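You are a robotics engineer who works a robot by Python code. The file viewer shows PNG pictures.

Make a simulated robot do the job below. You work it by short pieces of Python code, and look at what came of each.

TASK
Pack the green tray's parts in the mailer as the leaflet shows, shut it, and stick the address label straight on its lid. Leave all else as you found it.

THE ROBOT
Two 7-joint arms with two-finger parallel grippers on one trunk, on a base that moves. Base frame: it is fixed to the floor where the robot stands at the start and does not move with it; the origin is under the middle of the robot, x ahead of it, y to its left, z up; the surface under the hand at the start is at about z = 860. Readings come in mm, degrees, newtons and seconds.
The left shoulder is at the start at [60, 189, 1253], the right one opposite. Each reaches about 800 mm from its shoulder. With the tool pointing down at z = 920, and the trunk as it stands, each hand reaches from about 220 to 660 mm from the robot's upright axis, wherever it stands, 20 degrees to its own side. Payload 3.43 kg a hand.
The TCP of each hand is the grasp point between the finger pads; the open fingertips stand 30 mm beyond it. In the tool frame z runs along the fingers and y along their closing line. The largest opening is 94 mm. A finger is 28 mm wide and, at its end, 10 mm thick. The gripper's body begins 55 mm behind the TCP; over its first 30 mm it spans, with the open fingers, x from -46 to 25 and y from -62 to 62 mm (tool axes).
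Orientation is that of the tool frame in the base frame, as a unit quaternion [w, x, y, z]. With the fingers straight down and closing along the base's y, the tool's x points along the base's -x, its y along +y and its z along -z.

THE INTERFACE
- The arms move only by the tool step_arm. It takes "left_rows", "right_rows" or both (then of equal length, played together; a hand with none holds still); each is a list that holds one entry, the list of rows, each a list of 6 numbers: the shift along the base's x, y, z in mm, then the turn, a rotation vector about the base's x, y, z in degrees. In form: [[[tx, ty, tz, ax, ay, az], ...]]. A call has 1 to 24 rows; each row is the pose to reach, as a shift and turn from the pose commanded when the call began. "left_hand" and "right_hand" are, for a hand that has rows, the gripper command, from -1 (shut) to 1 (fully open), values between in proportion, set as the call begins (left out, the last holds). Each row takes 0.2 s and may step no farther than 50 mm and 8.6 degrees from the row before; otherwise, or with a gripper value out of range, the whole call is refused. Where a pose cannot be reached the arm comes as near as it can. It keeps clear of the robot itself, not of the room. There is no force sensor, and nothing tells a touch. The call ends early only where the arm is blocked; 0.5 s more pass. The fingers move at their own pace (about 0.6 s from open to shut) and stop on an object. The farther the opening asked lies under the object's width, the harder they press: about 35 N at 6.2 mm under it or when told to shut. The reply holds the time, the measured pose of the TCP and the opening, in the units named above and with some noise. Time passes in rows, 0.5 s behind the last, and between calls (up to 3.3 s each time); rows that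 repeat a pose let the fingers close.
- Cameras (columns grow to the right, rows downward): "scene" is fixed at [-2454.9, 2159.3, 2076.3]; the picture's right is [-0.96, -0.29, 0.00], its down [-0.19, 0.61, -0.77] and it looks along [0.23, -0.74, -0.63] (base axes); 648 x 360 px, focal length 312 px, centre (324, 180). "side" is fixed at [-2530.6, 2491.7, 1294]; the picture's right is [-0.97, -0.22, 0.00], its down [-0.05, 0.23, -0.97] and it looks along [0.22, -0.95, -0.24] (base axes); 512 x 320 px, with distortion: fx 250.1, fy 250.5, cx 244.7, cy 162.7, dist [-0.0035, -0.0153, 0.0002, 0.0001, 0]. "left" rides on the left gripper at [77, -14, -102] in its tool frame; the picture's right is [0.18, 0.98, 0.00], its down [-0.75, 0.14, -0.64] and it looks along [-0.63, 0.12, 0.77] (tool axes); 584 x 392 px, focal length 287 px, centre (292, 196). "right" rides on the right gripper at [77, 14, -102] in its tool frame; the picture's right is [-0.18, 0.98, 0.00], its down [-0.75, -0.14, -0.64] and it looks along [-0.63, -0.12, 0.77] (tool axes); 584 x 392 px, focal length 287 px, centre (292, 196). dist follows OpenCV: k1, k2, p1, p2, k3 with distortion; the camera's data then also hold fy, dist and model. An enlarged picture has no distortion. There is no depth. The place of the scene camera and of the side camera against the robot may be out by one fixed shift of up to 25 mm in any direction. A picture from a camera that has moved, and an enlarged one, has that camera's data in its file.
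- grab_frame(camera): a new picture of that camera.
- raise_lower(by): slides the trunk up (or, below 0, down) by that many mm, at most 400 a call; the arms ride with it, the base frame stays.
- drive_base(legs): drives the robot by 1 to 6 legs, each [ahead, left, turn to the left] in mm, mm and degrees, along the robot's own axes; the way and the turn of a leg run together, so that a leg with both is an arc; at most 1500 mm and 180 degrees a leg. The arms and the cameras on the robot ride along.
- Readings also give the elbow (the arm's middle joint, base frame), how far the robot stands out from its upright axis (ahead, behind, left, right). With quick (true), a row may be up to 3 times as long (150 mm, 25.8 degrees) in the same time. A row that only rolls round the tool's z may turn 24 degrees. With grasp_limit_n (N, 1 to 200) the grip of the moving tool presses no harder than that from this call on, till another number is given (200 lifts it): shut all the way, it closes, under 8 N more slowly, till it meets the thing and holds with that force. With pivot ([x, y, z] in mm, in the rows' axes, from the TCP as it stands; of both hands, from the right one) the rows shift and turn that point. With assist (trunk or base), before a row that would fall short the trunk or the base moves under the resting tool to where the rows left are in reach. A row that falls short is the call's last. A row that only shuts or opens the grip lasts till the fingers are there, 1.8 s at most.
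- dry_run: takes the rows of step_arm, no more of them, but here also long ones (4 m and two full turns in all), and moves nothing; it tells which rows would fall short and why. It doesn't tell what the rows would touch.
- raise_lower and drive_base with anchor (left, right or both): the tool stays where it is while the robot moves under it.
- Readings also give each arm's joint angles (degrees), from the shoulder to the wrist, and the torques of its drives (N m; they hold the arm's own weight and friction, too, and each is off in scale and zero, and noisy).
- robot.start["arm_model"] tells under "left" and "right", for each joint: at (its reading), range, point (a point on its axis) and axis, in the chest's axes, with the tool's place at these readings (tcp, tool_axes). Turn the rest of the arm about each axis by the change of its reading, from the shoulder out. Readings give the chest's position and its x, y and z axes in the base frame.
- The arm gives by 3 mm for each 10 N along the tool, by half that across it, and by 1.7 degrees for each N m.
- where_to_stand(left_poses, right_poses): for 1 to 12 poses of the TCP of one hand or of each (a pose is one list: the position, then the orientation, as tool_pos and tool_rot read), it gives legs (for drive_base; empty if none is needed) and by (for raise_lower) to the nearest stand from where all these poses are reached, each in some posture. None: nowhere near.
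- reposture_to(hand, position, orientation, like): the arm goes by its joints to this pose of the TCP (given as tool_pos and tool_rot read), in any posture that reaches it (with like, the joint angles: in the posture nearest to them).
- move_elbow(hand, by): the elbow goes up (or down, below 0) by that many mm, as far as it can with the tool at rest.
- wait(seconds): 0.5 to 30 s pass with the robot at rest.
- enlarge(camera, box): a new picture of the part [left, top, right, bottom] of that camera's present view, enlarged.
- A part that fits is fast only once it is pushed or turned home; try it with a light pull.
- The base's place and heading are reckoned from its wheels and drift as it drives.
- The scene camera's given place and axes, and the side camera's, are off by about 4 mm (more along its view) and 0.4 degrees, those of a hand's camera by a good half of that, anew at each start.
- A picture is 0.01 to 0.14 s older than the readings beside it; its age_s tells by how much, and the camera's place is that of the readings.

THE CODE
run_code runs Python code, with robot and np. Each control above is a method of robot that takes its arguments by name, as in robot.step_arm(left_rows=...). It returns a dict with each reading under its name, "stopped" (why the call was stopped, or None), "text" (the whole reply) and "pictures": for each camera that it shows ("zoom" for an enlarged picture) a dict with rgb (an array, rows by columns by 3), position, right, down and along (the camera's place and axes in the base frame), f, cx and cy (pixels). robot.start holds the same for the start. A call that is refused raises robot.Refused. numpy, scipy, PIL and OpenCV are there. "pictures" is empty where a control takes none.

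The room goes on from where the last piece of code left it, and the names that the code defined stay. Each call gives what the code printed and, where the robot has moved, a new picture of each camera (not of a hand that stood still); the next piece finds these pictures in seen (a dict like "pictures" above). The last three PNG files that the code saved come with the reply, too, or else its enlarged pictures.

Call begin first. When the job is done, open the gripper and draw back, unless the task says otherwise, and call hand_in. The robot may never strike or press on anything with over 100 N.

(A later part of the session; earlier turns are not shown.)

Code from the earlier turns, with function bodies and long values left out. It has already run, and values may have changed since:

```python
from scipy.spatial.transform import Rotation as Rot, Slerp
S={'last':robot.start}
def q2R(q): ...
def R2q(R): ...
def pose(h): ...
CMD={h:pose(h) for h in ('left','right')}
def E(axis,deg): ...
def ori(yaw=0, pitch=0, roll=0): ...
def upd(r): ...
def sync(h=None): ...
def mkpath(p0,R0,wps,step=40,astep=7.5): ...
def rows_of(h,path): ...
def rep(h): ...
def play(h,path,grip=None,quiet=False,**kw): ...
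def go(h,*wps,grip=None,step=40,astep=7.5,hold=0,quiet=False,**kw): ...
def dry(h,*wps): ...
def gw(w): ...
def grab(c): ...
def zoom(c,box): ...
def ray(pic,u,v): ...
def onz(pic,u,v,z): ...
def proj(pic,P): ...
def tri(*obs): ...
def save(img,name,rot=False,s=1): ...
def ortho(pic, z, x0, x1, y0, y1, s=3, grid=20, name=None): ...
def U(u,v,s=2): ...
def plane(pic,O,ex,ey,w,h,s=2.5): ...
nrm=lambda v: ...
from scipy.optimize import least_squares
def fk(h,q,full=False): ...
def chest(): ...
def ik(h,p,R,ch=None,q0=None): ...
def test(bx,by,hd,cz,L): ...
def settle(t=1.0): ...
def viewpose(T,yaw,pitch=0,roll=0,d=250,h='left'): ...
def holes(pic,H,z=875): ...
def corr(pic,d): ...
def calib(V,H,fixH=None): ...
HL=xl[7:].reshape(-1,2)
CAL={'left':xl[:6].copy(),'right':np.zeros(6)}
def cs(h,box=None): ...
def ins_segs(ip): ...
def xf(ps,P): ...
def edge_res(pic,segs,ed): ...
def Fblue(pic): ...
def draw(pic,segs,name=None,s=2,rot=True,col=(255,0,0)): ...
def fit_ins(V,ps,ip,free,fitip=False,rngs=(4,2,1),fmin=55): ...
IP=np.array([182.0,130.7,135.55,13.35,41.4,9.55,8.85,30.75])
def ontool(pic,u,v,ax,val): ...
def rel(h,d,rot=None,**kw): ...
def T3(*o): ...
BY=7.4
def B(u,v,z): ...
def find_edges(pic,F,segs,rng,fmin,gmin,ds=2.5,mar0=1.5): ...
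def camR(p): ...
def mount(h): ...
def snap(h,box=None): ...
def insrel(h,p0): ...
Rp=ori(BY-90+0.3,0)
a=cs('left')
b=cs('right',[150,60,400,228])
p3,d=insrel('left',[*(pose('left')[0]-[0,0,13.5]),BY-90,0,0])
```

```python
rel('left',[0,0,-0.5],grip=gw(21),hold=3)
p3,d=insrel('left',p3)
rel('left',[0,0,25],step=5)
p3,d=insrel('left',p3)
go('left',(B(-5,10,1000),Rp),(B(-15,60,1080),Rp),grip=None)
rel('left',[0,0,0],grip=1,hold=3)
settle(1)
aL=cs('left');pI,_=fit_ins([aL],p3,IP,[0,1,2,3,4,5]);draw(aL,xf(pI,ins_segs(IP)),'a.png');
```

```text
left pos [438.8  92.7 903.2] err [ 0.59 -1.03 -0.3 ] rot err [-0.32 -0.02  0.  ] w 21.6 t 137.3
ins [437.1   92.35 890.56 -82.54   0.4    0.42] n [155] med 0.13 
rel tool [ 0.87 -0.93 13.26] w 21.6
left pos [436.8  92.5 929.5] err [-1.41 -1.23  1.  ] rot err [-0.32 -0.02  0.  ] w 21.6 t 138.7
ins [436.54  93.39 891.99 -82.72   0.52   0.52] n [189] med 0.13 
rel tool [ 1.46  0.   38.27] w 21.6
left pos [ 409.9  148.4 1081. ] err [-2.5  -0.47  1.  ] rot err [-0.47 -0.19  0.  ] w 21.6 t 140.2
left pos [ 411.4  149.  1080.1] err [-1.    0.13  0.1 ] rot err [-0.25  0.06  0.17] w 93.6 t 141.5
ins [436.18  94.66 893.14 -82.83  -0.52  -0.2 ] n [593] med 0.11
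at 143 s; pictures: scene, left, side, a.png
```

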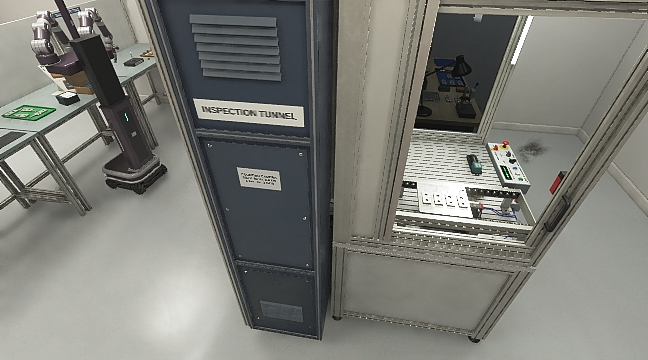

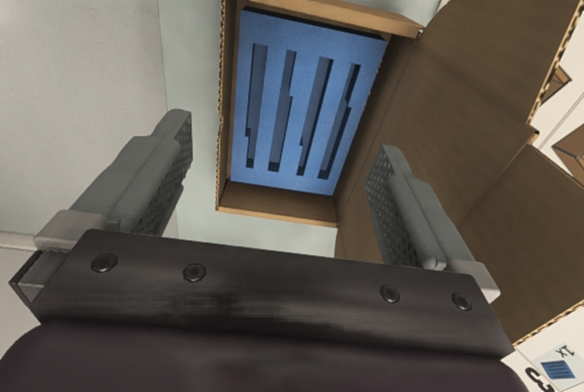

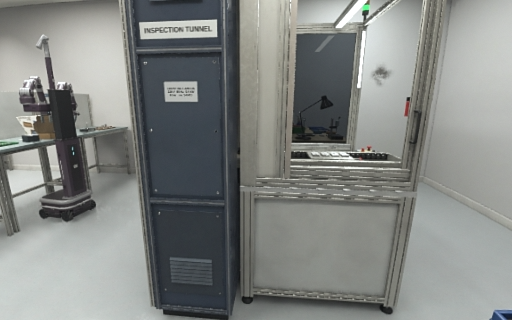

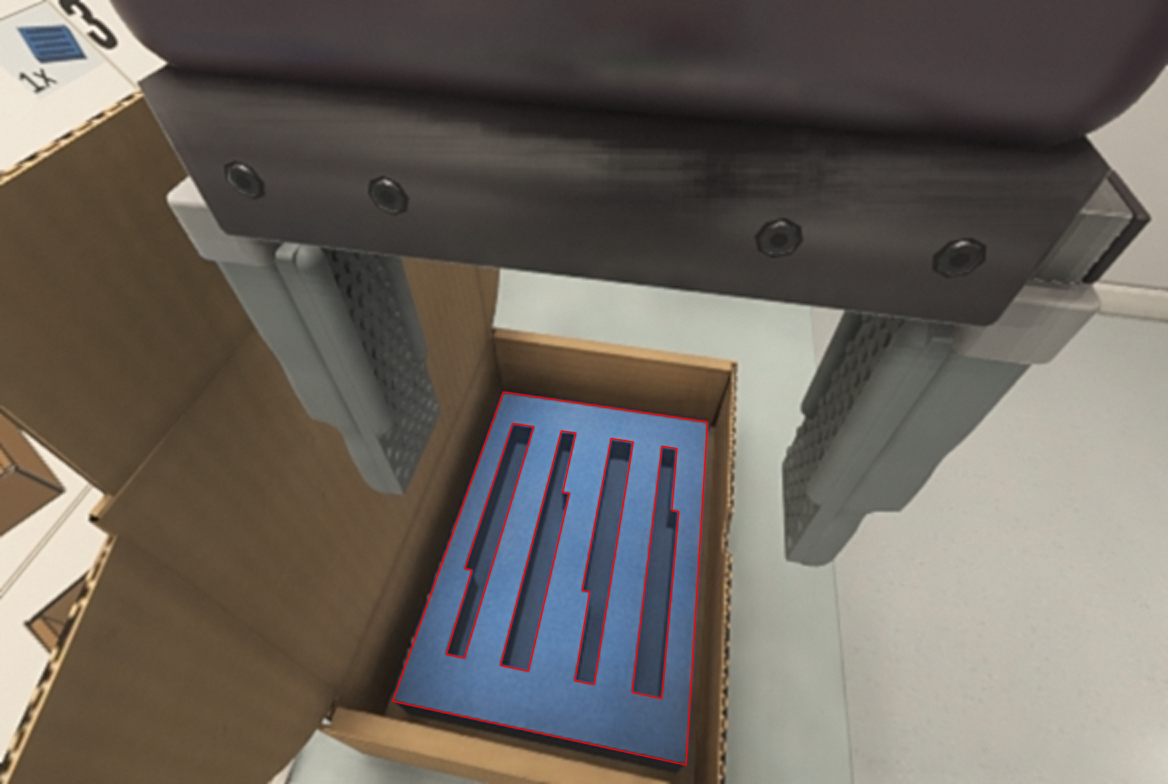

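```python
go('left',([380,400,1100],Rp),([445,600,1080],ori(-90,0)))
VR=[]
go('right',([400,-100,1100],ori(97,0)))
for u,v,z,yaw,pi,ro in [(-15,-30,1060,97,0,0),(-10,-10,1010,97,0,0),(-30,-10,1080,52,0,0),(-35,0,1080,7,0,0),(-20,0,1060,7,-15,0),(-30,20,1080,-38,0,0),(-15,40,1060,-83,0,0),(-10,10,1010,-83,0,0),(-20,90,1050,-83,20,0),(-30,-50,1080,7,0,20)]:
    go('right',(B(u,v,z),ori(yaw,pi,ro)),quiet=True)
    if not S['ok']: break
    settle(1.2);VR.append(snap('right'))
ims=[draw(v,xf(pI,ins_segs(IP)),s=1)[98:,100:484] for v in VR]
save(np.vstack([np.hstack(ims[i:i+5]) for i in (0,5)]),'a.png')
```

```text
left pos [ 442.3  600.5 1080.6] err [-2.7  0.5  0.6] rot err [-0.65  0.    0.  ] w 93.6 t 145.6
right pos [ 399.2  -98.4 1100.2] err [-0.8  1.6  0.2] rot err [ 0.09 -0.08  0.22] w 94.0 t 147.0
at 177 s; pictures: scene, right, left, side, a.png
```

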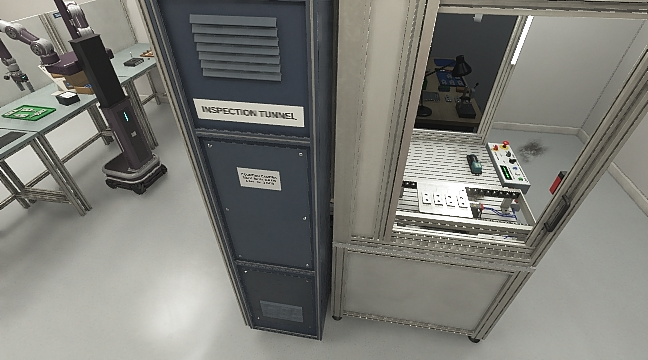

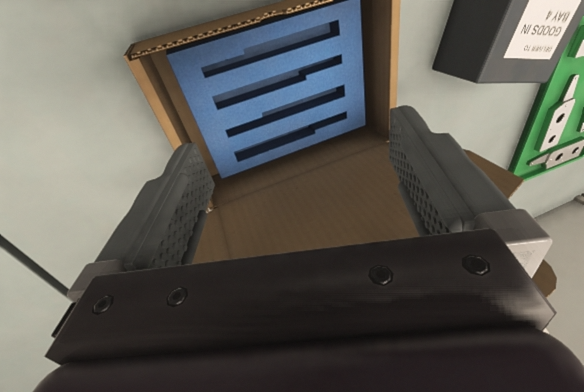

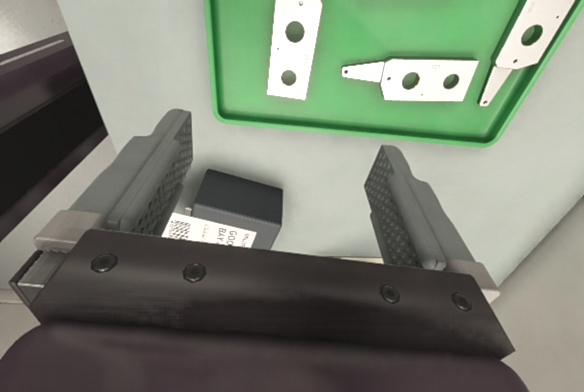

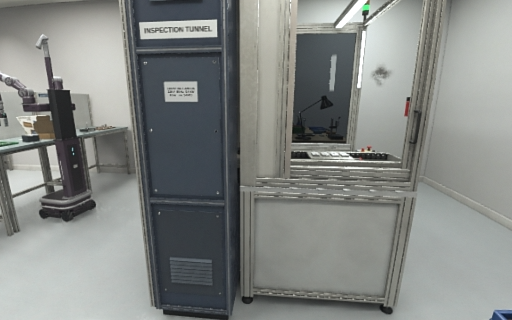

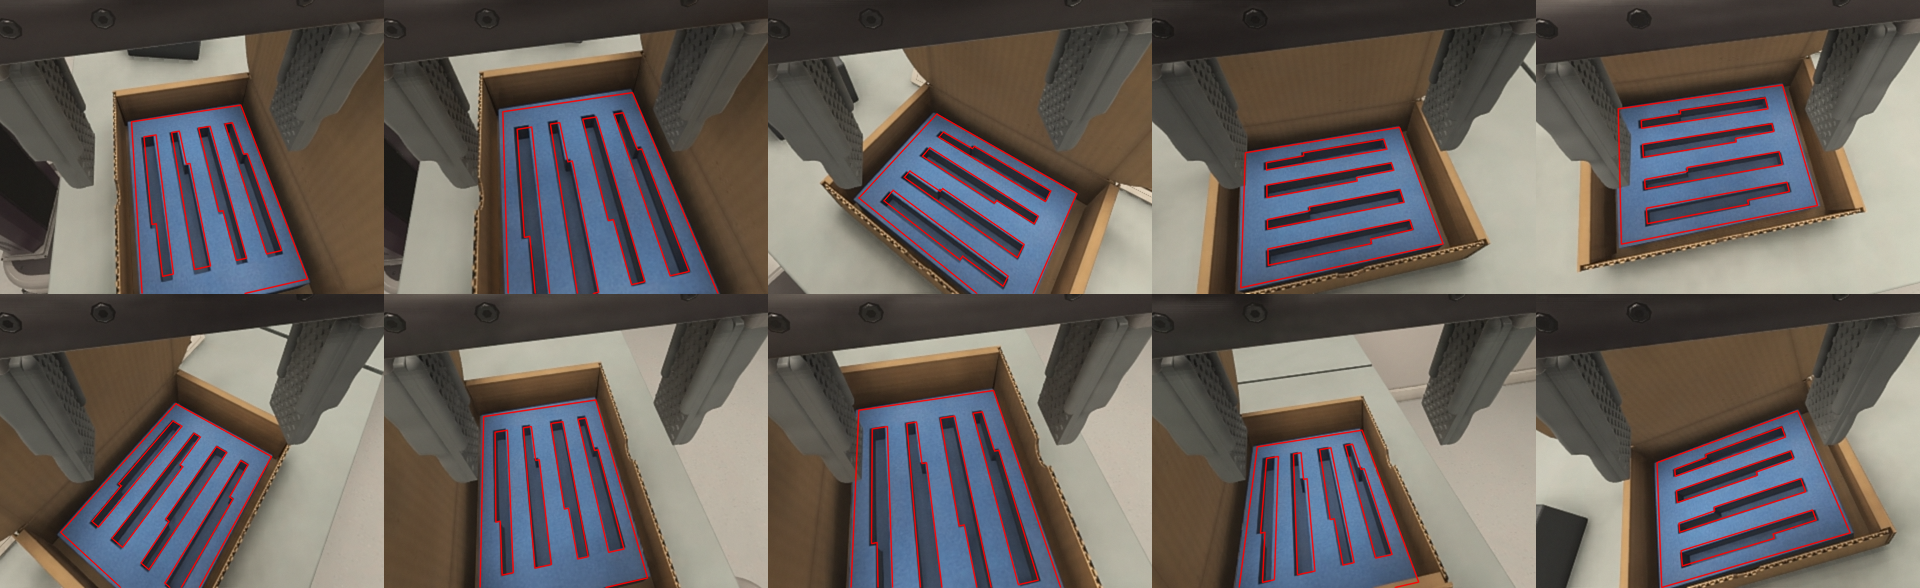

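```python
PS=[fit_ins([v],pI,IP,[0,1,2,3,4,5],rngs=(6,4,2,1),fmin=40)[0] for v in VR]
KP=np.array([[60,50,0],[-60,50,0],[-60,-50,0],[60,-50,0]],float)
def fcal(x):
    res=[]
    for v,p in zip(VR,PS):
        P=xf(p,KP);dR=Rot.from_rotvec(v['tR'].apply(np.radians(x[3:6])))
        P=dR.apply(P-v['position'])+v['position']+v['tR'].apply(x[:3])
        res+=list((P-xf(np.r_[x[6:10],0,0],KP)).ravel()/2)
    return np.r_[res,x[:3]*.25,x[3:6]*2]
s=least_squares(fcal,np.r_[np.zeros(6),pI[:4]]);print(s.x);print(s.fun[:-6].reshape(-1,4,3).mean(1)*2)
CAL['right']=s.x[:6].copy();pI=np.r_[s.x[6:10],0,0]
go('right',(B(-30,0,1100),ori(7,0)),grip=gw(21),hold=3)
b=cs('right',[205,40,385,200]);save(b,'a.png',True,2)
```

```text
ins [434.79  90.36 899.27 -82.06   0.47   0.28] n [649] med 0.13 
ins [434.76  92.89 898.97 -82.12   0.6    0.06] n [614] med 0.12 
ins [432.07  93.56 901.41 -82.08   0.44   0.05] n [675] med 0.13 
ins [433.94  95.52 898.7  -82.27  -0.02  -0.34] n [646] med 0.13 
ins [433.93  94.9  900.64 -82.11   0.25  -0.21] n [679] med 0.17 
ins [434.3   96.92 900.09 -82.39  -0.45  -0.19] n [654] med 0.19 
ins [436.33  95.53 899.05 -82.17  -0.68   0.04] n [632] med 0.13 
ins [436.53  96.51 897.61 -82.17  -0.66  -0.05] n [575] med 0.13 
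ins [438.12  98.02 898.31 -82.08  -0.56  -0.06] n [637] med 0.13 
ins [433.45  92.41 900.56 -82.1    0.21  -0.1 ] n [680] med 0.13 
[ -3.45  -1.26   4.08   0.06   0.26  -0.   435.61  93.87 894.96 -82.14]
[[ 0.43 -1.08 -0.2 ]
 [ 0.32  1.67 -0.41]
 [-0.97  0.44  1.94]
 [ 0.64  0.35 -0.83]
 [-0.48 -0.37  0.56]
 [-0.56  0.49  0.57]
 [-0.51 -0.76 -0.49]
 [-0.24  0.01 -1.8 ]
 [ 1.42  0.36 -0.16]
 [-0.05 -1.12  0.82]]
right pos [ 403.4   88.4 1099.4] err [-1.85  0.96 -0.6 ] rot err [ 0.  0. -0.] w 21.4 t 179.1
at 179 s; pictures: scene, right, side, a.png
```

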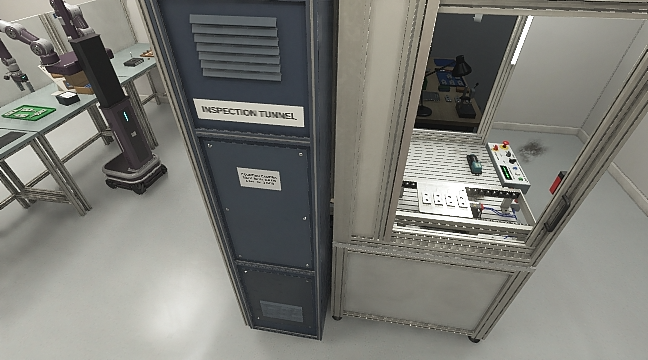

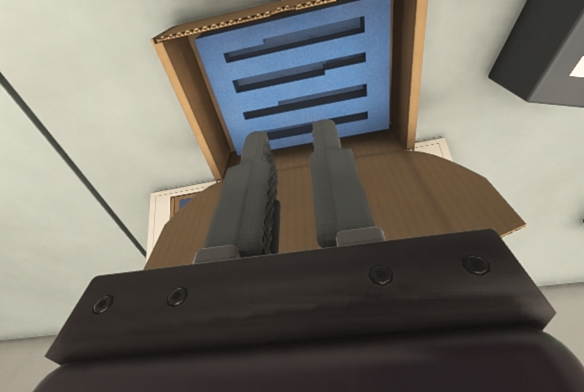

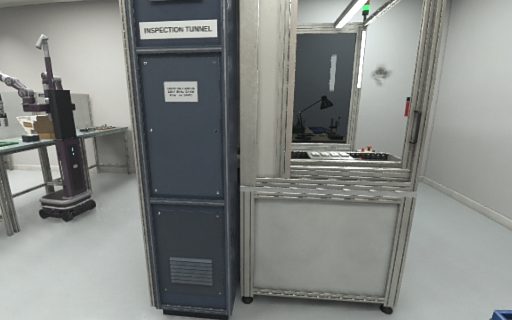

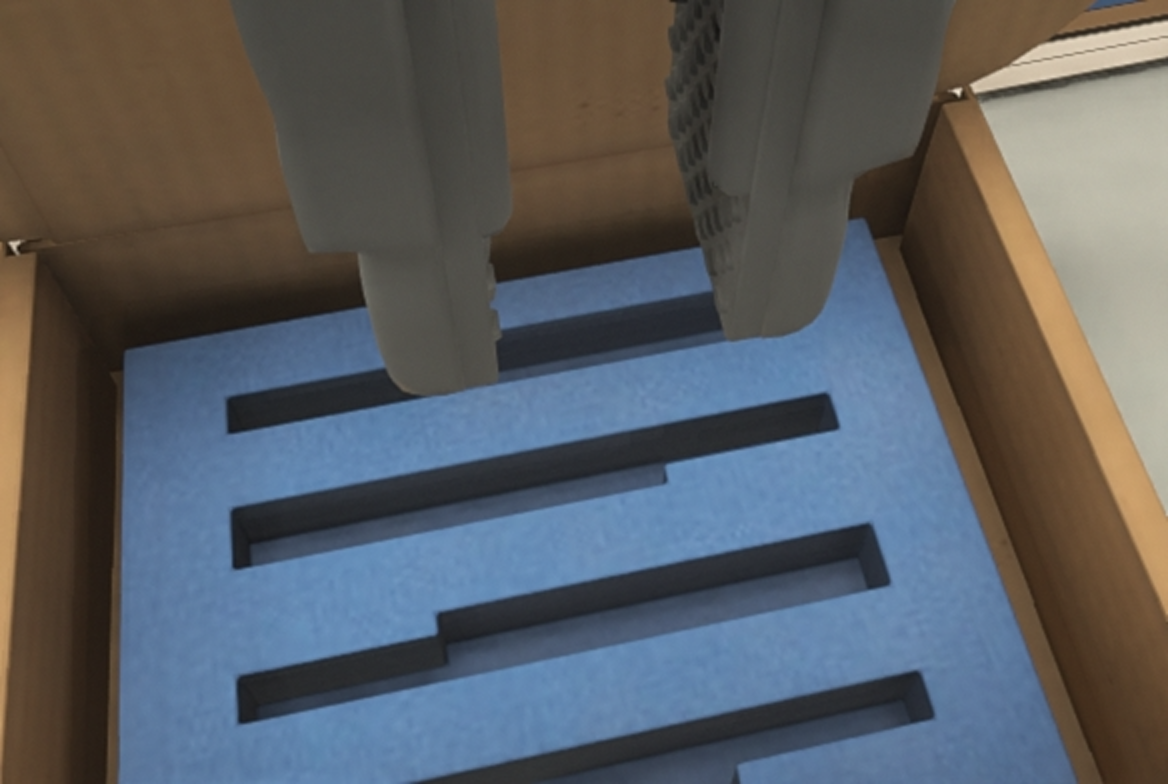

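```python
print(ontool(b,*U(497,382),2,30),ontool(b,*U(725,341),2,30))
print(ontool(b,*U(497,382),0,13.6),ontool(b,*U(725,341),0,13.6))
print(ontool(b,*U(308,251),0,14),ontool(b,*U(912,157),0,14))
go('left',([445,590,1000],ori(-90,0)));settle(1.2)
a=cs('left',[170,0,430,175])
ortho(a,876.6,410,490,540,710,s=7,grid=10,name='a.png');
```

```text
[12.59 11.42 30.  ] [ 12.4  -11.51  30.  ]
[13.6  11.45 27.87] [ 13.6  -11.03  27.49]
[14.   24.87 -1.62] [ 14.   -24.76  -1.35]
left pos [ 445.1  590.5 1000.8] err [0.1 0.5 0.8] rot err [-0.41 -0.08 -0.  ] w 93.6 t 180.2
at 181 s; pictures: scene, left, side, a.png
```

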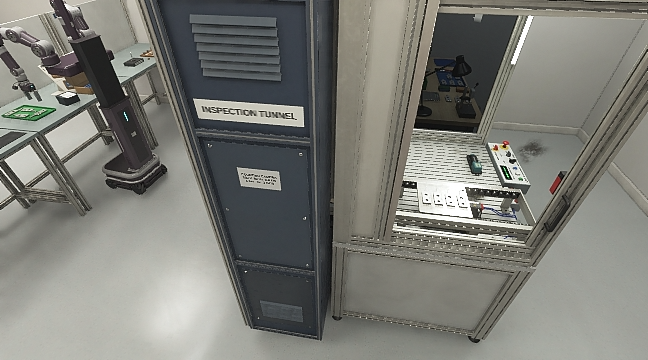

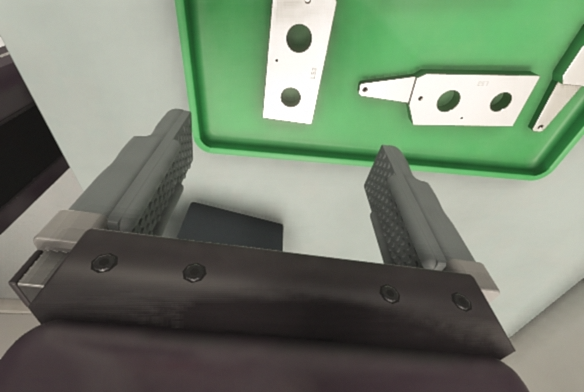

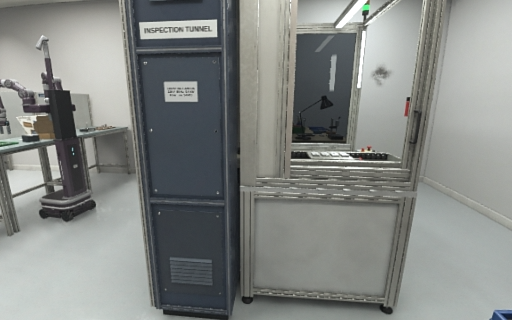

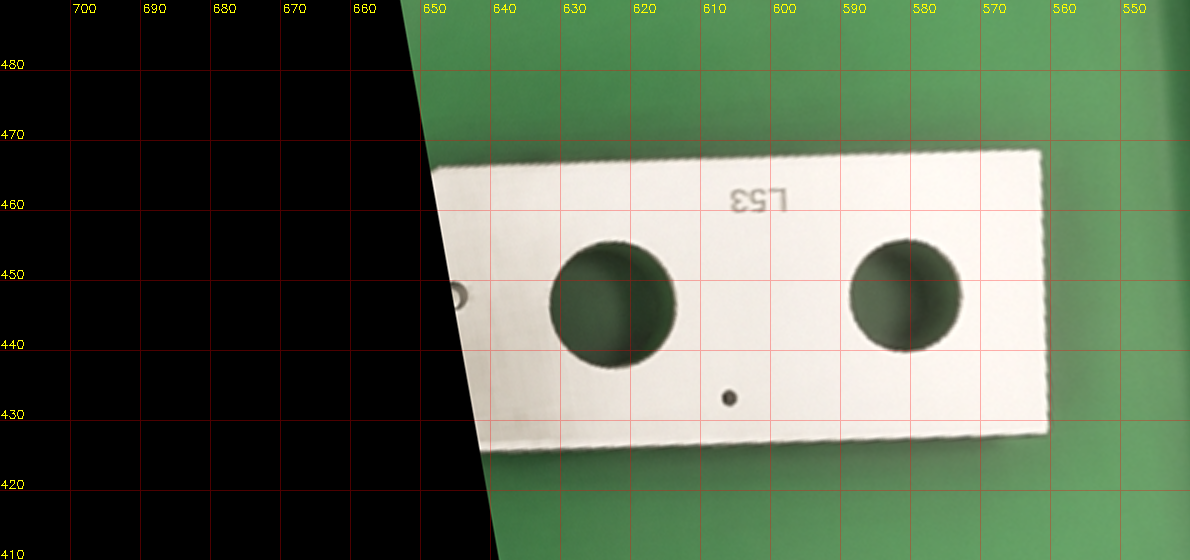

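```python
CAL['right'][2]+=2.2
go('left',([448,645,1010],ori(-90,0)));settle(1.2)
a=cs('left',[170,0,450,188])
hh=holes(a,HL,876.6);print({k:(v[1],v[2]) for k,v in hh.items()})
ortho(a,876.6,410,490,540,710,s=7,grid=10,name='a.png');save(a,'b.png',True,2)
```

```text
left pos [ 447.1  645.4 1010.8] err [-0.9  0.4  0.8] rot err [-0.32 -0.   -0.  ] w 93.6 t 182.3
{2: (np.float64(8.03736422827083), array([507.47, 684.81, 876.6 ])), 6: (np.float64(7.898287933205975), array([445.38, 581.19, 876.6 ])), 7: (np.float64(8.892319377888274), array([444.07, 623.02, 876.6 ]))}
at 183 s; pictures: scene, left, side, a.png, b.png
```

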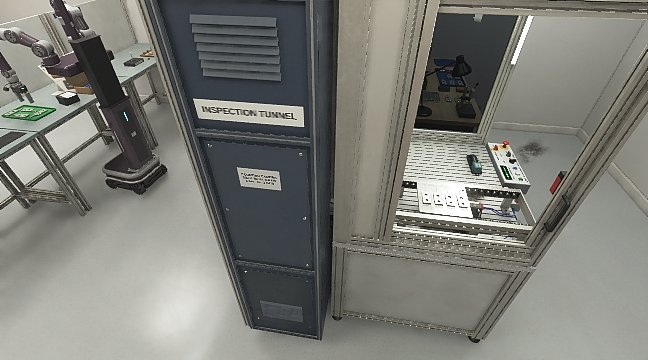

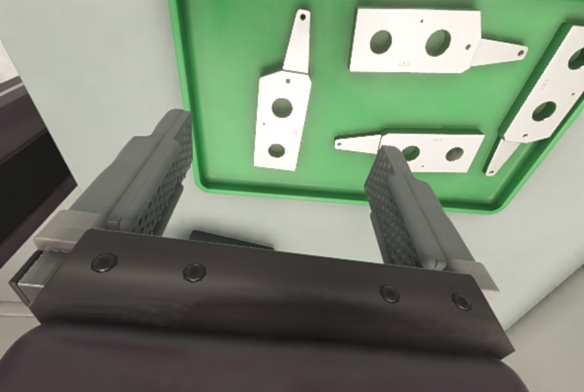

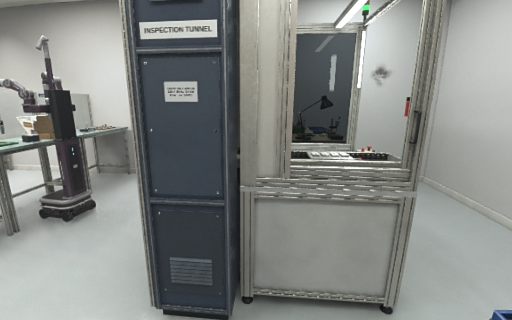

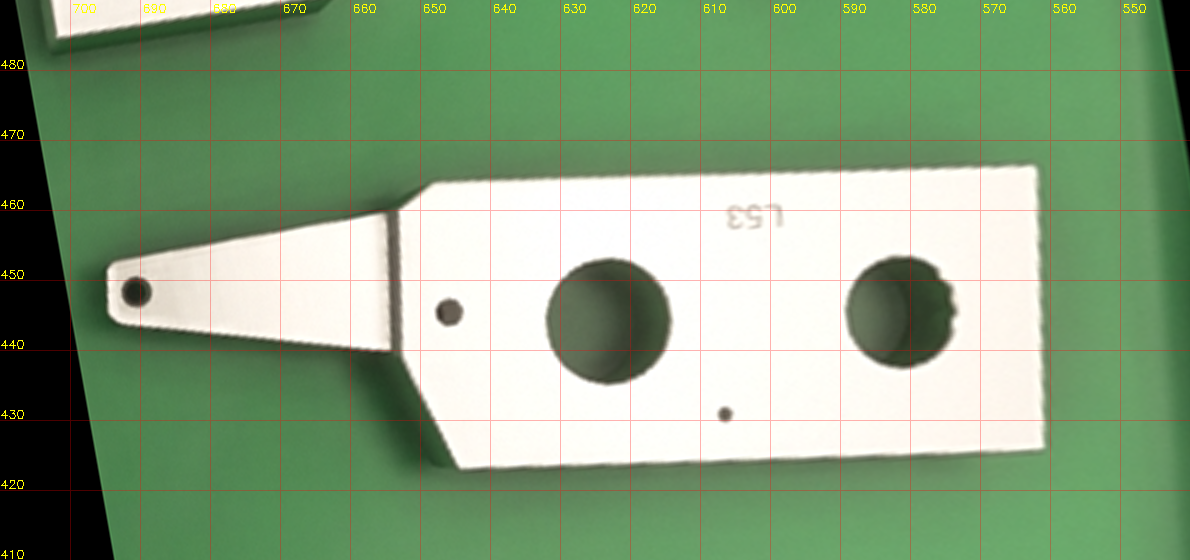

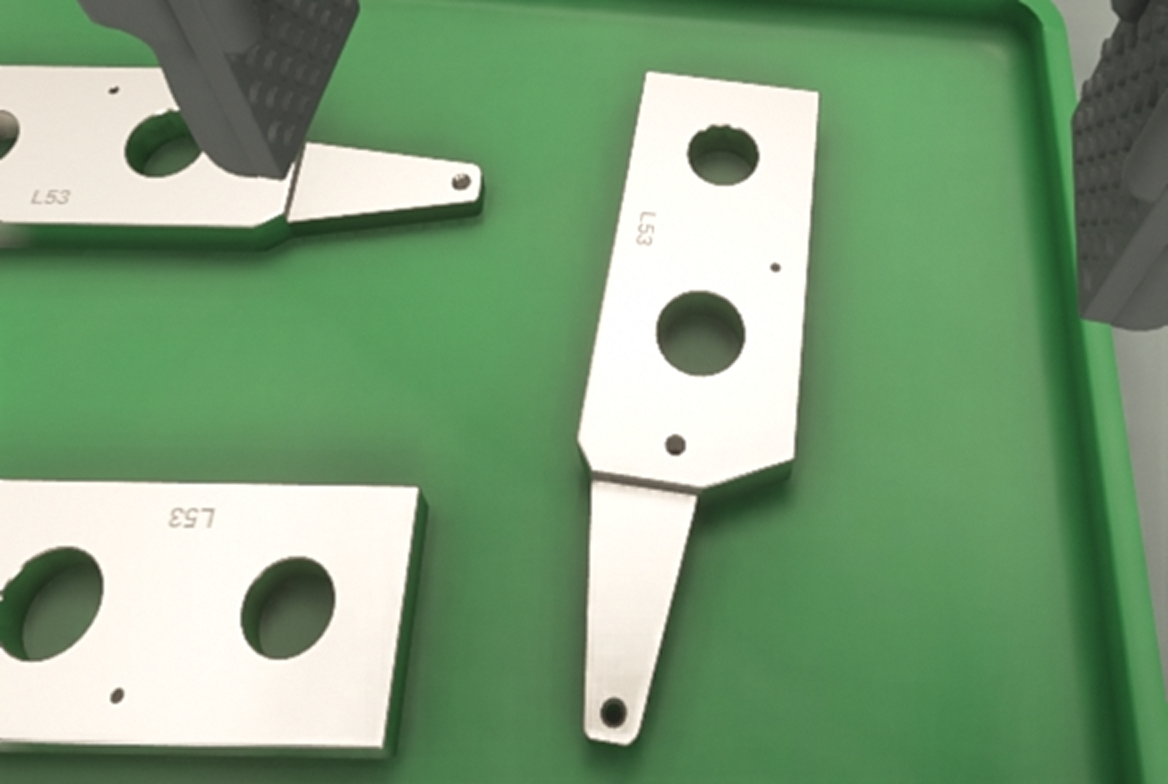

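```python
def poly_segs(P,z=0): return [[(*P[i],z),(*P[(i+1)%len(P)],z)] for i in range(len(P))]
def circ(x,y,r,n=12): 
    r=r/np.cos(np.pi/n)**0.67
    return [(x+r*np.cos(-2*np.pi*i/n),y+r*np.sin(-2*np.pi*i/n)) for i in range(n)]
BODY=[(0,-20.3),(86.5,-20.3),(91.5,-16.6),(91.5,3.6),(83.5,20.3),(0,20.3)]
TIP=[(92,-16.6),(133.3,-10.6),(133.3,-1.7),(92,3.6)]
PSEG=np.array(poly_segs(BODY)+poly_segs(circ(19.9,0,7.9))+poly_segs(circ(61.7,0,8.9)),float)
PALL=np.array(list(PSEG)+poly_segs(TIP,-4),float)
def fit_gen(V,segs,p,R,Ff,rngs=(4,2,1),fmin=120,gmin=8,mode='planar',pr=True):
    p=np.array(p,float)
    for rng in rngs:
        W=lambda p,R:R.apply(segs.reshape(-1,3)).reshape(segs.shape)+p
        eds=[find_edges(v,Ff(v),W(p,R),rng,fmin,gmin) for v in V]
        def un(x):
            if mode=='planar': return p+R.apply([x[0],x[1],0]),R*E('z',x[2])
            if mode=='4': return p+R.apply([x[0],x[1],x[3]]),R*E('z',x[2])
            return p+x[:3],R*Rot.from_rotvec(np.radians(x[3:]))
        f=lambda x:np.concatenate([edge_res(v,W(*un(x)),e) for v,e in zip(V,eds) if e])
        s=least_squares(f,np.zeros({'planar':3,'4':4}.get(mode,6)),loss='cauchy',f_scale=0.2*rng)
        p,R=un(s.x)
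    if pr: print('fit',p,R.as_euler('ZYX',degrees=True),[len(e) for e in eds],round(np.median(abs(s.fun)),2))
    return p,R
Fred=lambda v:v['rgb'][...,0].astype(float)
def Wd(segs,p,R): return R.apply(segs.reshape(-1,3)).reshape(segs.shape)+p
def part0(i):
    h1,h2=HL[2*i],HL[2*i+1];d=nrm(h2-h1)
    return np.r_[h1-19.9*d-[2,2],876.6],E('z',np.degrees(np.arctan2(d[1],d[0])))
pp,pR=fit_gen([a],PSEG,*part0(3),Fred,mode='4')
XL=69.
RL=Rot.from_matrix(np.diag([1.,-1,-1]))   # left tool in part frame
go('left',(pp+pR.apply([XL,0,65]),pR*RL),grip=gw(60));settle(1.2)
a=cs('left');pp,pR=fit_gen([a],PSEG,pp,pR,Fred,mode='4')
print(pR.inv().apply(a['tp']-pp))
draw(a,Wd(PALL,pp,pR),'a.png');
```

```text
fit [445.97 561.73 877.25] [91.73  0.    0.  ] [172] 0.08
left pos [442.9 629.6 941.9] err [-0.98 -1.1  -0.35] rot err [-0.24 -0.08 -0.11] w 59.6 t 184.9
fit [447.16 561.33 875.98] [91.78  0.    0.  ] [172] 0.13
[67.2   2.97 66.26]
at 186 s; pictures: scene, left, side, a.png
```

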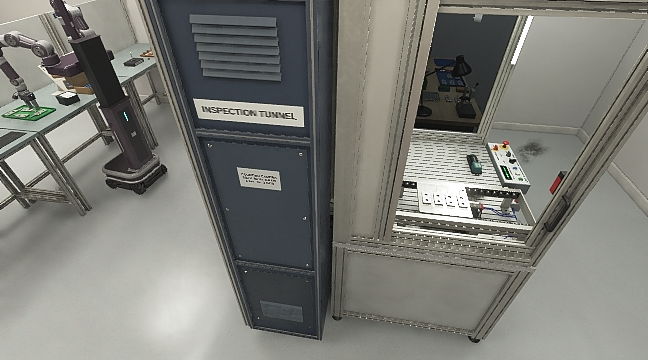

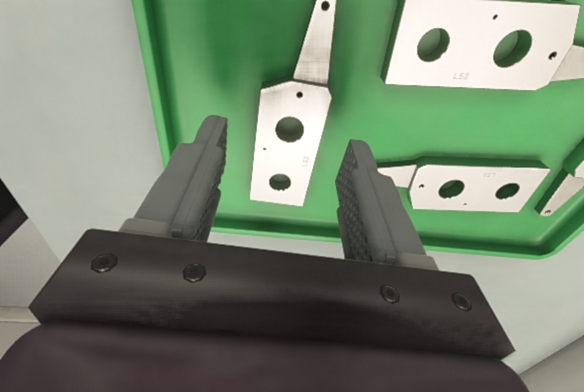

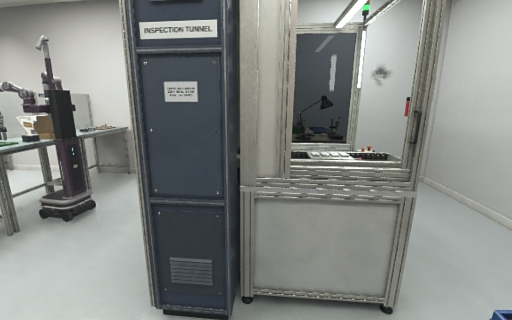

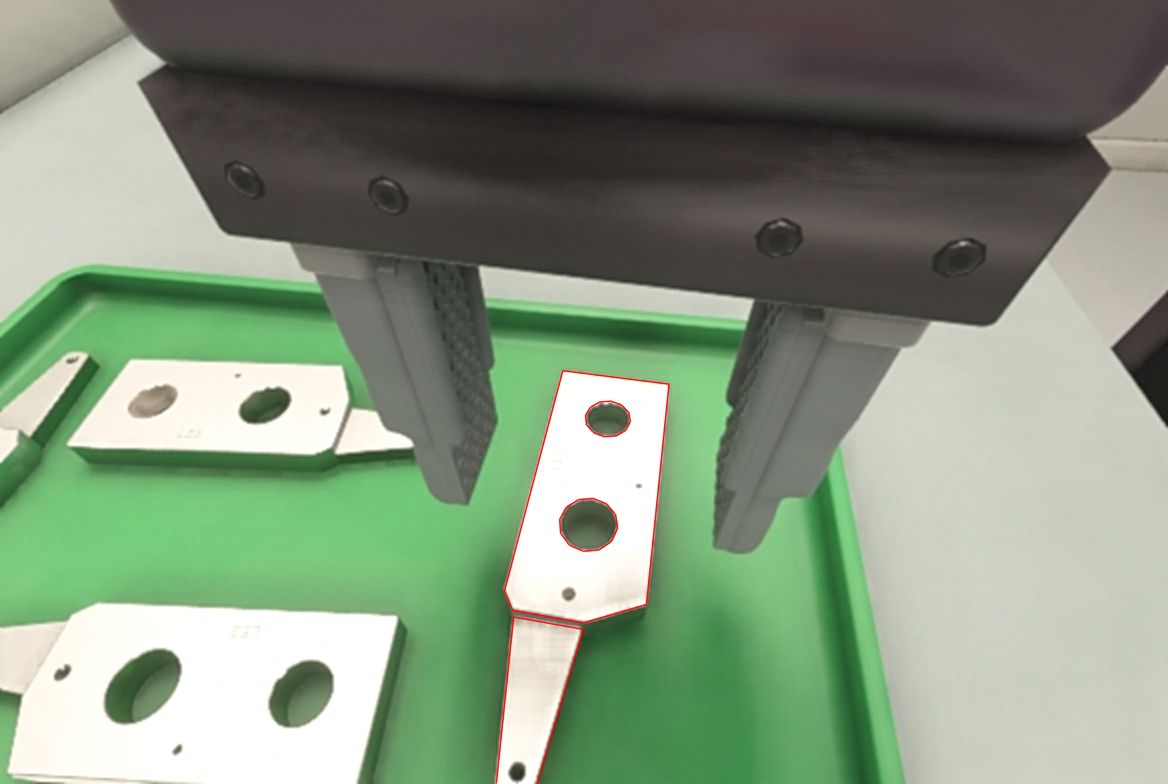

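```python
def servo(h,pic,p,R,rot=True,**kw):
    # move so that the camera-derived tool pose becomes (p,R)
    pc,Rc=CMD[h]
    return go(h,(pc+(np.array(p)-pic['tp']),(R*pic['tR'].inv())*Rc if rot else Rc),**kw)
def inpart(a,pp,pR):
    d=pR.inv().apply(a['tp']-pp);e=np.degrees((pR.inv()*a['tR']*RL.inv()).as_rotvec());print('tool in part',d,e);return d
servo('left',a,pp+pR.apply([XL,0,38]),pR*RL,step=15,grip=gw(54));settle(1)
a=cs('left');pp,pR=fit_gen([a],PSEG,pp,pR,Fred,mode='4');inpart(a,pp,pR)
servo('left',a,pp+pR.apply([XL,0,20.5]),pR*RL,step=6,rot=False);settle(.7)
a=cs('left');pp,pR=fit_gen([a],PSEG,pp,pR,Fred,mode='4');inpart(a,pp,pR)
tq0=np.array(S['last']['left_joint torques']);print(tq0)
draw(a,Wd(PALL,pp,pR),'a.png');
```

```text
left pos [445.8 631.5 914.5] err [-1.   -1.1   0.52] rot err [-0.31  0.02 -0.08] w 53.9 t 187.1
fit [447.77 561.77 874.87] [91.84  0.    0.  ] [172] 0.07
tool in part [69.08 -0.18 38.77] [ 0.08 -0.03  0.23]
left pos [445.4 632.6 896.5] err [-1.23  0.08  0.79] rot err [-0.31  0.02 -0.08] w 53.9 t 190.0
fit [447.24 562.54 875.83] [91.83  0.    0.  ] [172] 0.08
tool in part [69.16  0.6  21.75] [0.14 0.01 0.25]
[  0.14 -16.21  -4.33  -0.11   0.     0.03  -0.05]
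at 191 s; pictures: scene, left, side, a.png
```

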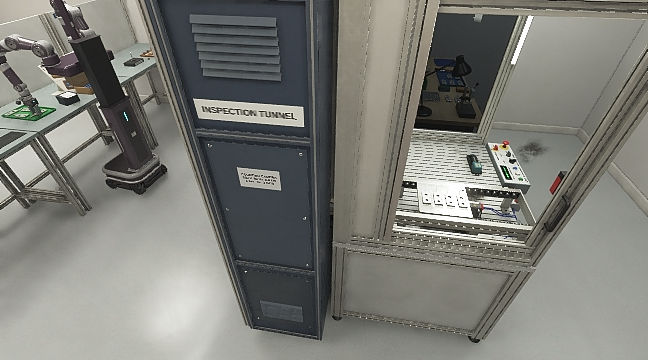

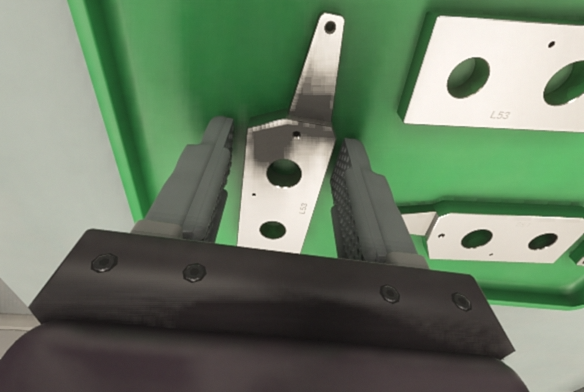

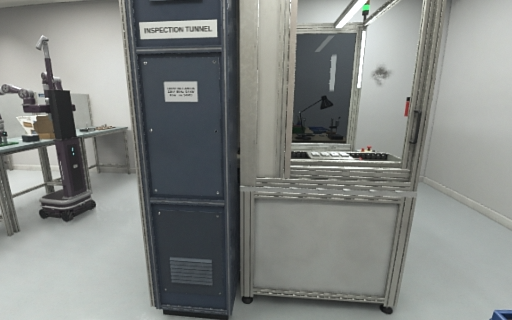

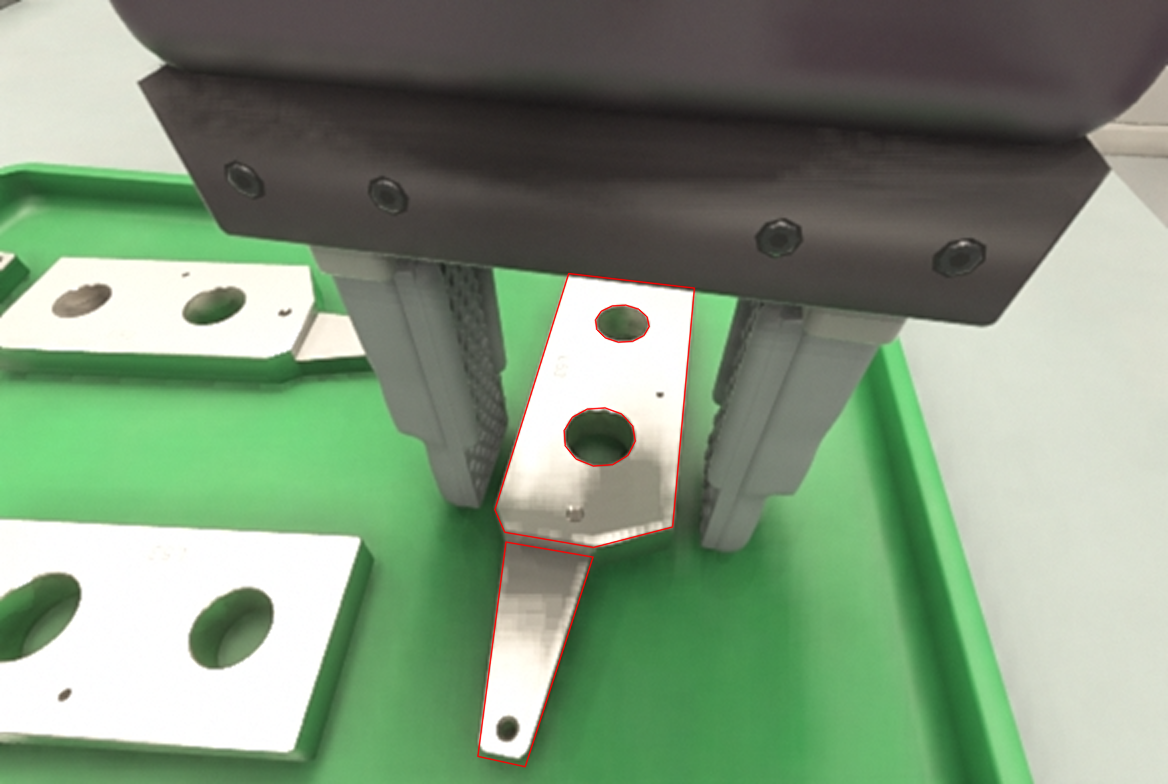

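```python
rel('left',[0.5,0,-1.5]);rel('left',[0,0,0],grip=-1,hold=4)
def part_in_hand(h,pt,Rt,show=None,mode='6',rngs=(3,1.5,1),**kw):
    a=cs(h);p,R=fit_gen([a],PSEG,a['tp']+a['tR'].apply(pt),a['tR']*Rt,Fred,mode=mode,rngs=rngs,**kw)
    if show: draw(a,Wd(PALL,p,R),show)
    pt,Rt=a['tR'].inv().apply(p-a['tp']),a['tR'].inv()*R
    print('  part in tool',pt,np.degrees((Rt*RL).as_rotvec()),'w',S['last'][h+'_gripper_width'])
    return pt,Rt
pt,Rt=part_in_hand('left',np.array([-69,0,20.5]),RL)
rel('left',[0,0,15],step=5);settle(.5)
pt,Rt=part_in_hand('left',pt,Rt);print(np.array(S['last']['left_joint torques'])-tq0)
settle(3)
pt,Rt=part_in_hand('left',pt,Rt,'a.png');print(np.array(S['last']['left_joint torques'])-tq0)
```

```text
left pos [447.  632.  894.8] err [-0.13 -0.52  0.59] rot err [-0.31  0.02 -0.08] w 53.9 t 191.2
left pos [446.7 632.1 895. ] err [-0.43 -0.42  0.79] rot err [-0.31  0.02 -0.08] w 41.3 t 192.6
fit [448.29 561.4  873.83] [91.8   0.1  -1.18] [154] 0.07
  part in tool [-69.86  -0.46  20.2 ] [-1.18 -0.13  0.3 ] w 41.3
left pos [446.1 632.2 909.1] err [-1.03 -0.32 -0.11] rot err [-0.31  0.02 -0.08] w 41.3 t 193.6
fit [447.59 561.73 889.77] [91.73  0.08 -1.87] [149] 0.11
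  part in tool [-70.16  -0.47  20.39] [-1.89 -0.18  0.33] w 41.3
[ 0.04 -0.3  -0.32  0.04 -0.02 -0.04  0.01]
fit [447.59 561.72 889.74] [91.72  0.09 -1.86] [149] 0.11
  part in tool [-70.18  -0.48  20.4 ] [-1.88 -0.2   0.34] w 41.3
[-0.17 -0.18 -0.13  0.11  0.03 -0.01 -0.02]
at 197 s; pictures: scene, left, side, a.png
```

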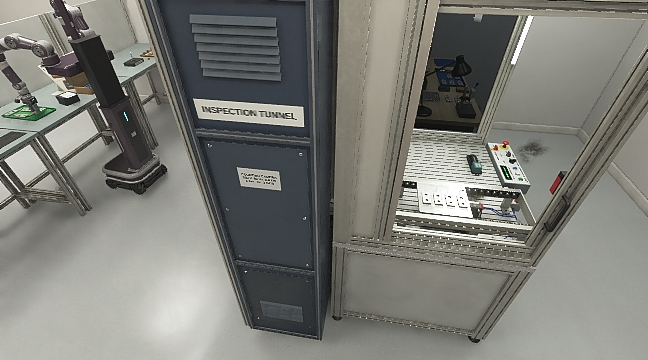

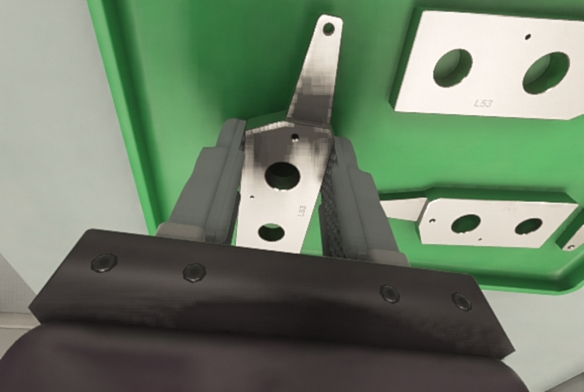

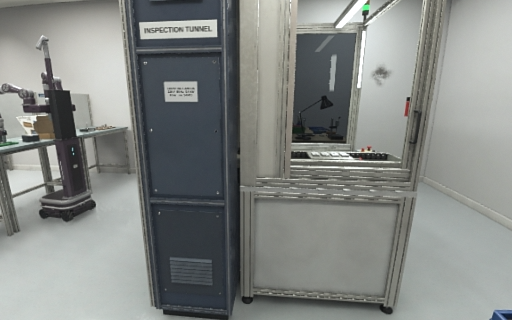

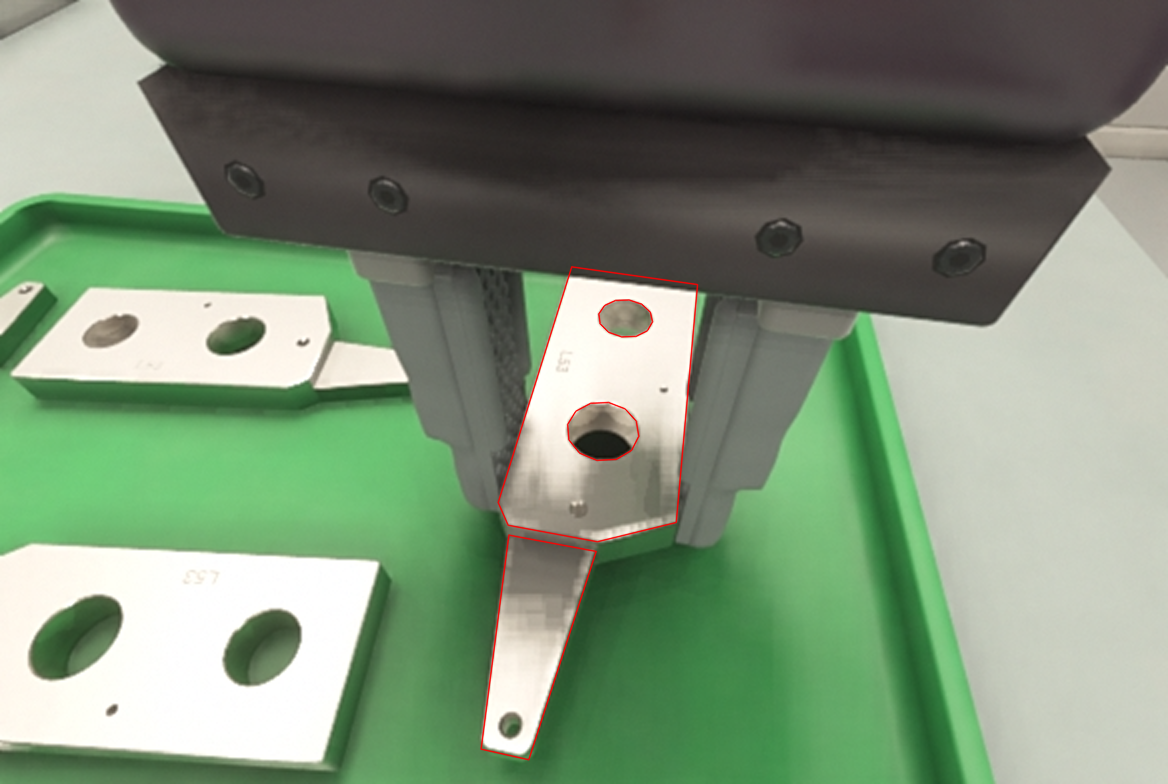

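```python
XR=32.;YR=31.5   # right TCP in part frame: tips reach Y=1.5
TH=11.2
RRt=Rot.from_matrix(np.array([[1.,0,0],[0,0,1],[0,-1,0]]).T)
print(RRt.as_matrix())
RH=ori(0,0,-45)*RL.inv();print(RH.as_matrix())
for PH in ([540,470,990],[540,470,1030]):
    PH=np.array(PH,float)
    pl_=PH+RH.apply([XL,0,20.4]);pr_=PH+RH.apply([XR,YR,-TH/2])
    print(pl_,ik('left',pl_,RH*RL,q0=[0,40,40,90,80,45,-70]));print(pr_,ik('right',pr_,RH*RRt,q0=[-30,40,40,90,80,45,-70]))
PH=np.array([540,470,1000.])
dry('left',([446,632,1000],CMD['left'][1]),([470,540,1020],ori(0,0)),(PH+RH.apply([XL,0,20.4]),RH*RL))
dry('right',([400,250,1120],ori(0,0,20)),(PH+RH.apply([XR,YR+60,-TH/2]),RH*RRt),(PH+RH.apply([XR,YR,-TH/2]),RH*RRt))
```

```text
[[ 1.  0.  0.]
 [ 0.  0. -1.]
 [ 0.  1.  0.]]
[[-1.    0.    0.  ]
 [ 0.   -0.71  0.71]
 [ 0.    0.71  0.71]]
[ 471.    484.42 1004.42] (array([ 21.79,  51.69,  43.1 ,  82.95,  66.07,  45.94, -87.19]), 0.0)
[ 508.    443.77 1008.31] (array([-26.37,  54.79,  40.4 ,  72.25, 103.79,  40.56, -72.71]), 0.0)
[ 471.    484.42 1044.42] (array([ 21.8 ,  43.97,  42.68,  89.15,  64.38,  46.76, -84.75]), 0.0)
[ 508.    443.77 1048.31] (array([-26.38,  47.23,  40.45,  77.95, 101.72,  40.16, -69.98]), 0.0)
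every row is in reach
every row is in reach
at 197 s; pictures: scene, side
```

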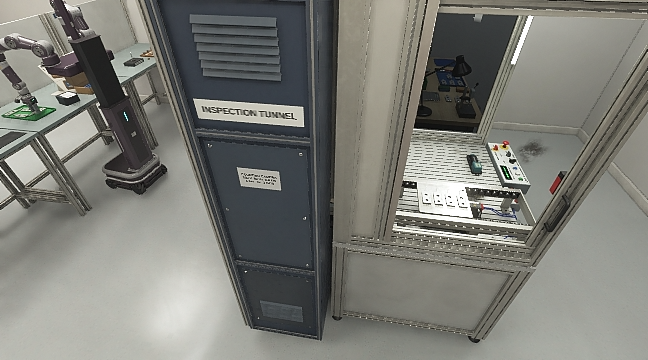

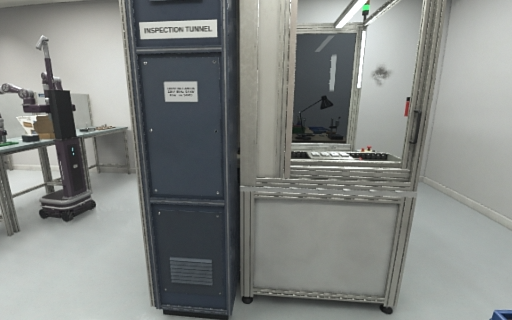

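```python
PH=np.array([510,500,1000.])
go('left',([446,632,950],CMD['left'][1]),([450,570,990],ori(0,0)),(PH+RH.apply([XL,0,20.4]),RH*RL),step=20,astep=6)
pt,Rt=part_in_hand('left',pt,Rt)
go('right',([390,250,1130],ori(0,0,15)),(PH+RH.apply([XR+20,YR+70,-TH/2]),RH*RRt),(PH+RH.apply([XR,YR+45,-TH/2]),RH*RRt),grip=gw(30),step=30)
settle(1)
a=cs('left');b=cs('right')
pp,pR=a['tp']+a['tR'].apply(pt),a['tR']*Rt
def part_wire(th=TH):
    s=poly_segs(BODY)+poly_segs(BODY,-th)+[[(x,y,0),(x,y,-th)] for x,y in BODY]+poly_segs(TIP,-4)+poly_segs(TIP,-th)
    return np.array(s,float)
draw(b,Wd(part_wire(),pp,pR),'b.png');draw(a,Wd(PALL,pp,pR),'a.png');
print(pR.inv().apply(b['tp']-pp))
```

```text
left pos [ 440.6  512.9 1014.6] err [-0.4  -1.52  0.18] rot err [-0.03 -0.12  0.3 ] w 41.3 t 203.2
fit [ 511.53  498.01 1003.09] [179.6   -0.02  48.34] [117] 0.2
  part in tool [-69.55  -0.79  20.23] [3.32 0.75 0.47] w 41.3
right pos [ 479.1  442.5 1050.7] err [1.1  0.55 0.57] rot err [-0.18 -0.3   0.12] w 30.1 t 207.1
[ 32.15  75.14 -12.43]
at 208 s; pictures: scene, right, left, side, b.png, a.png
```

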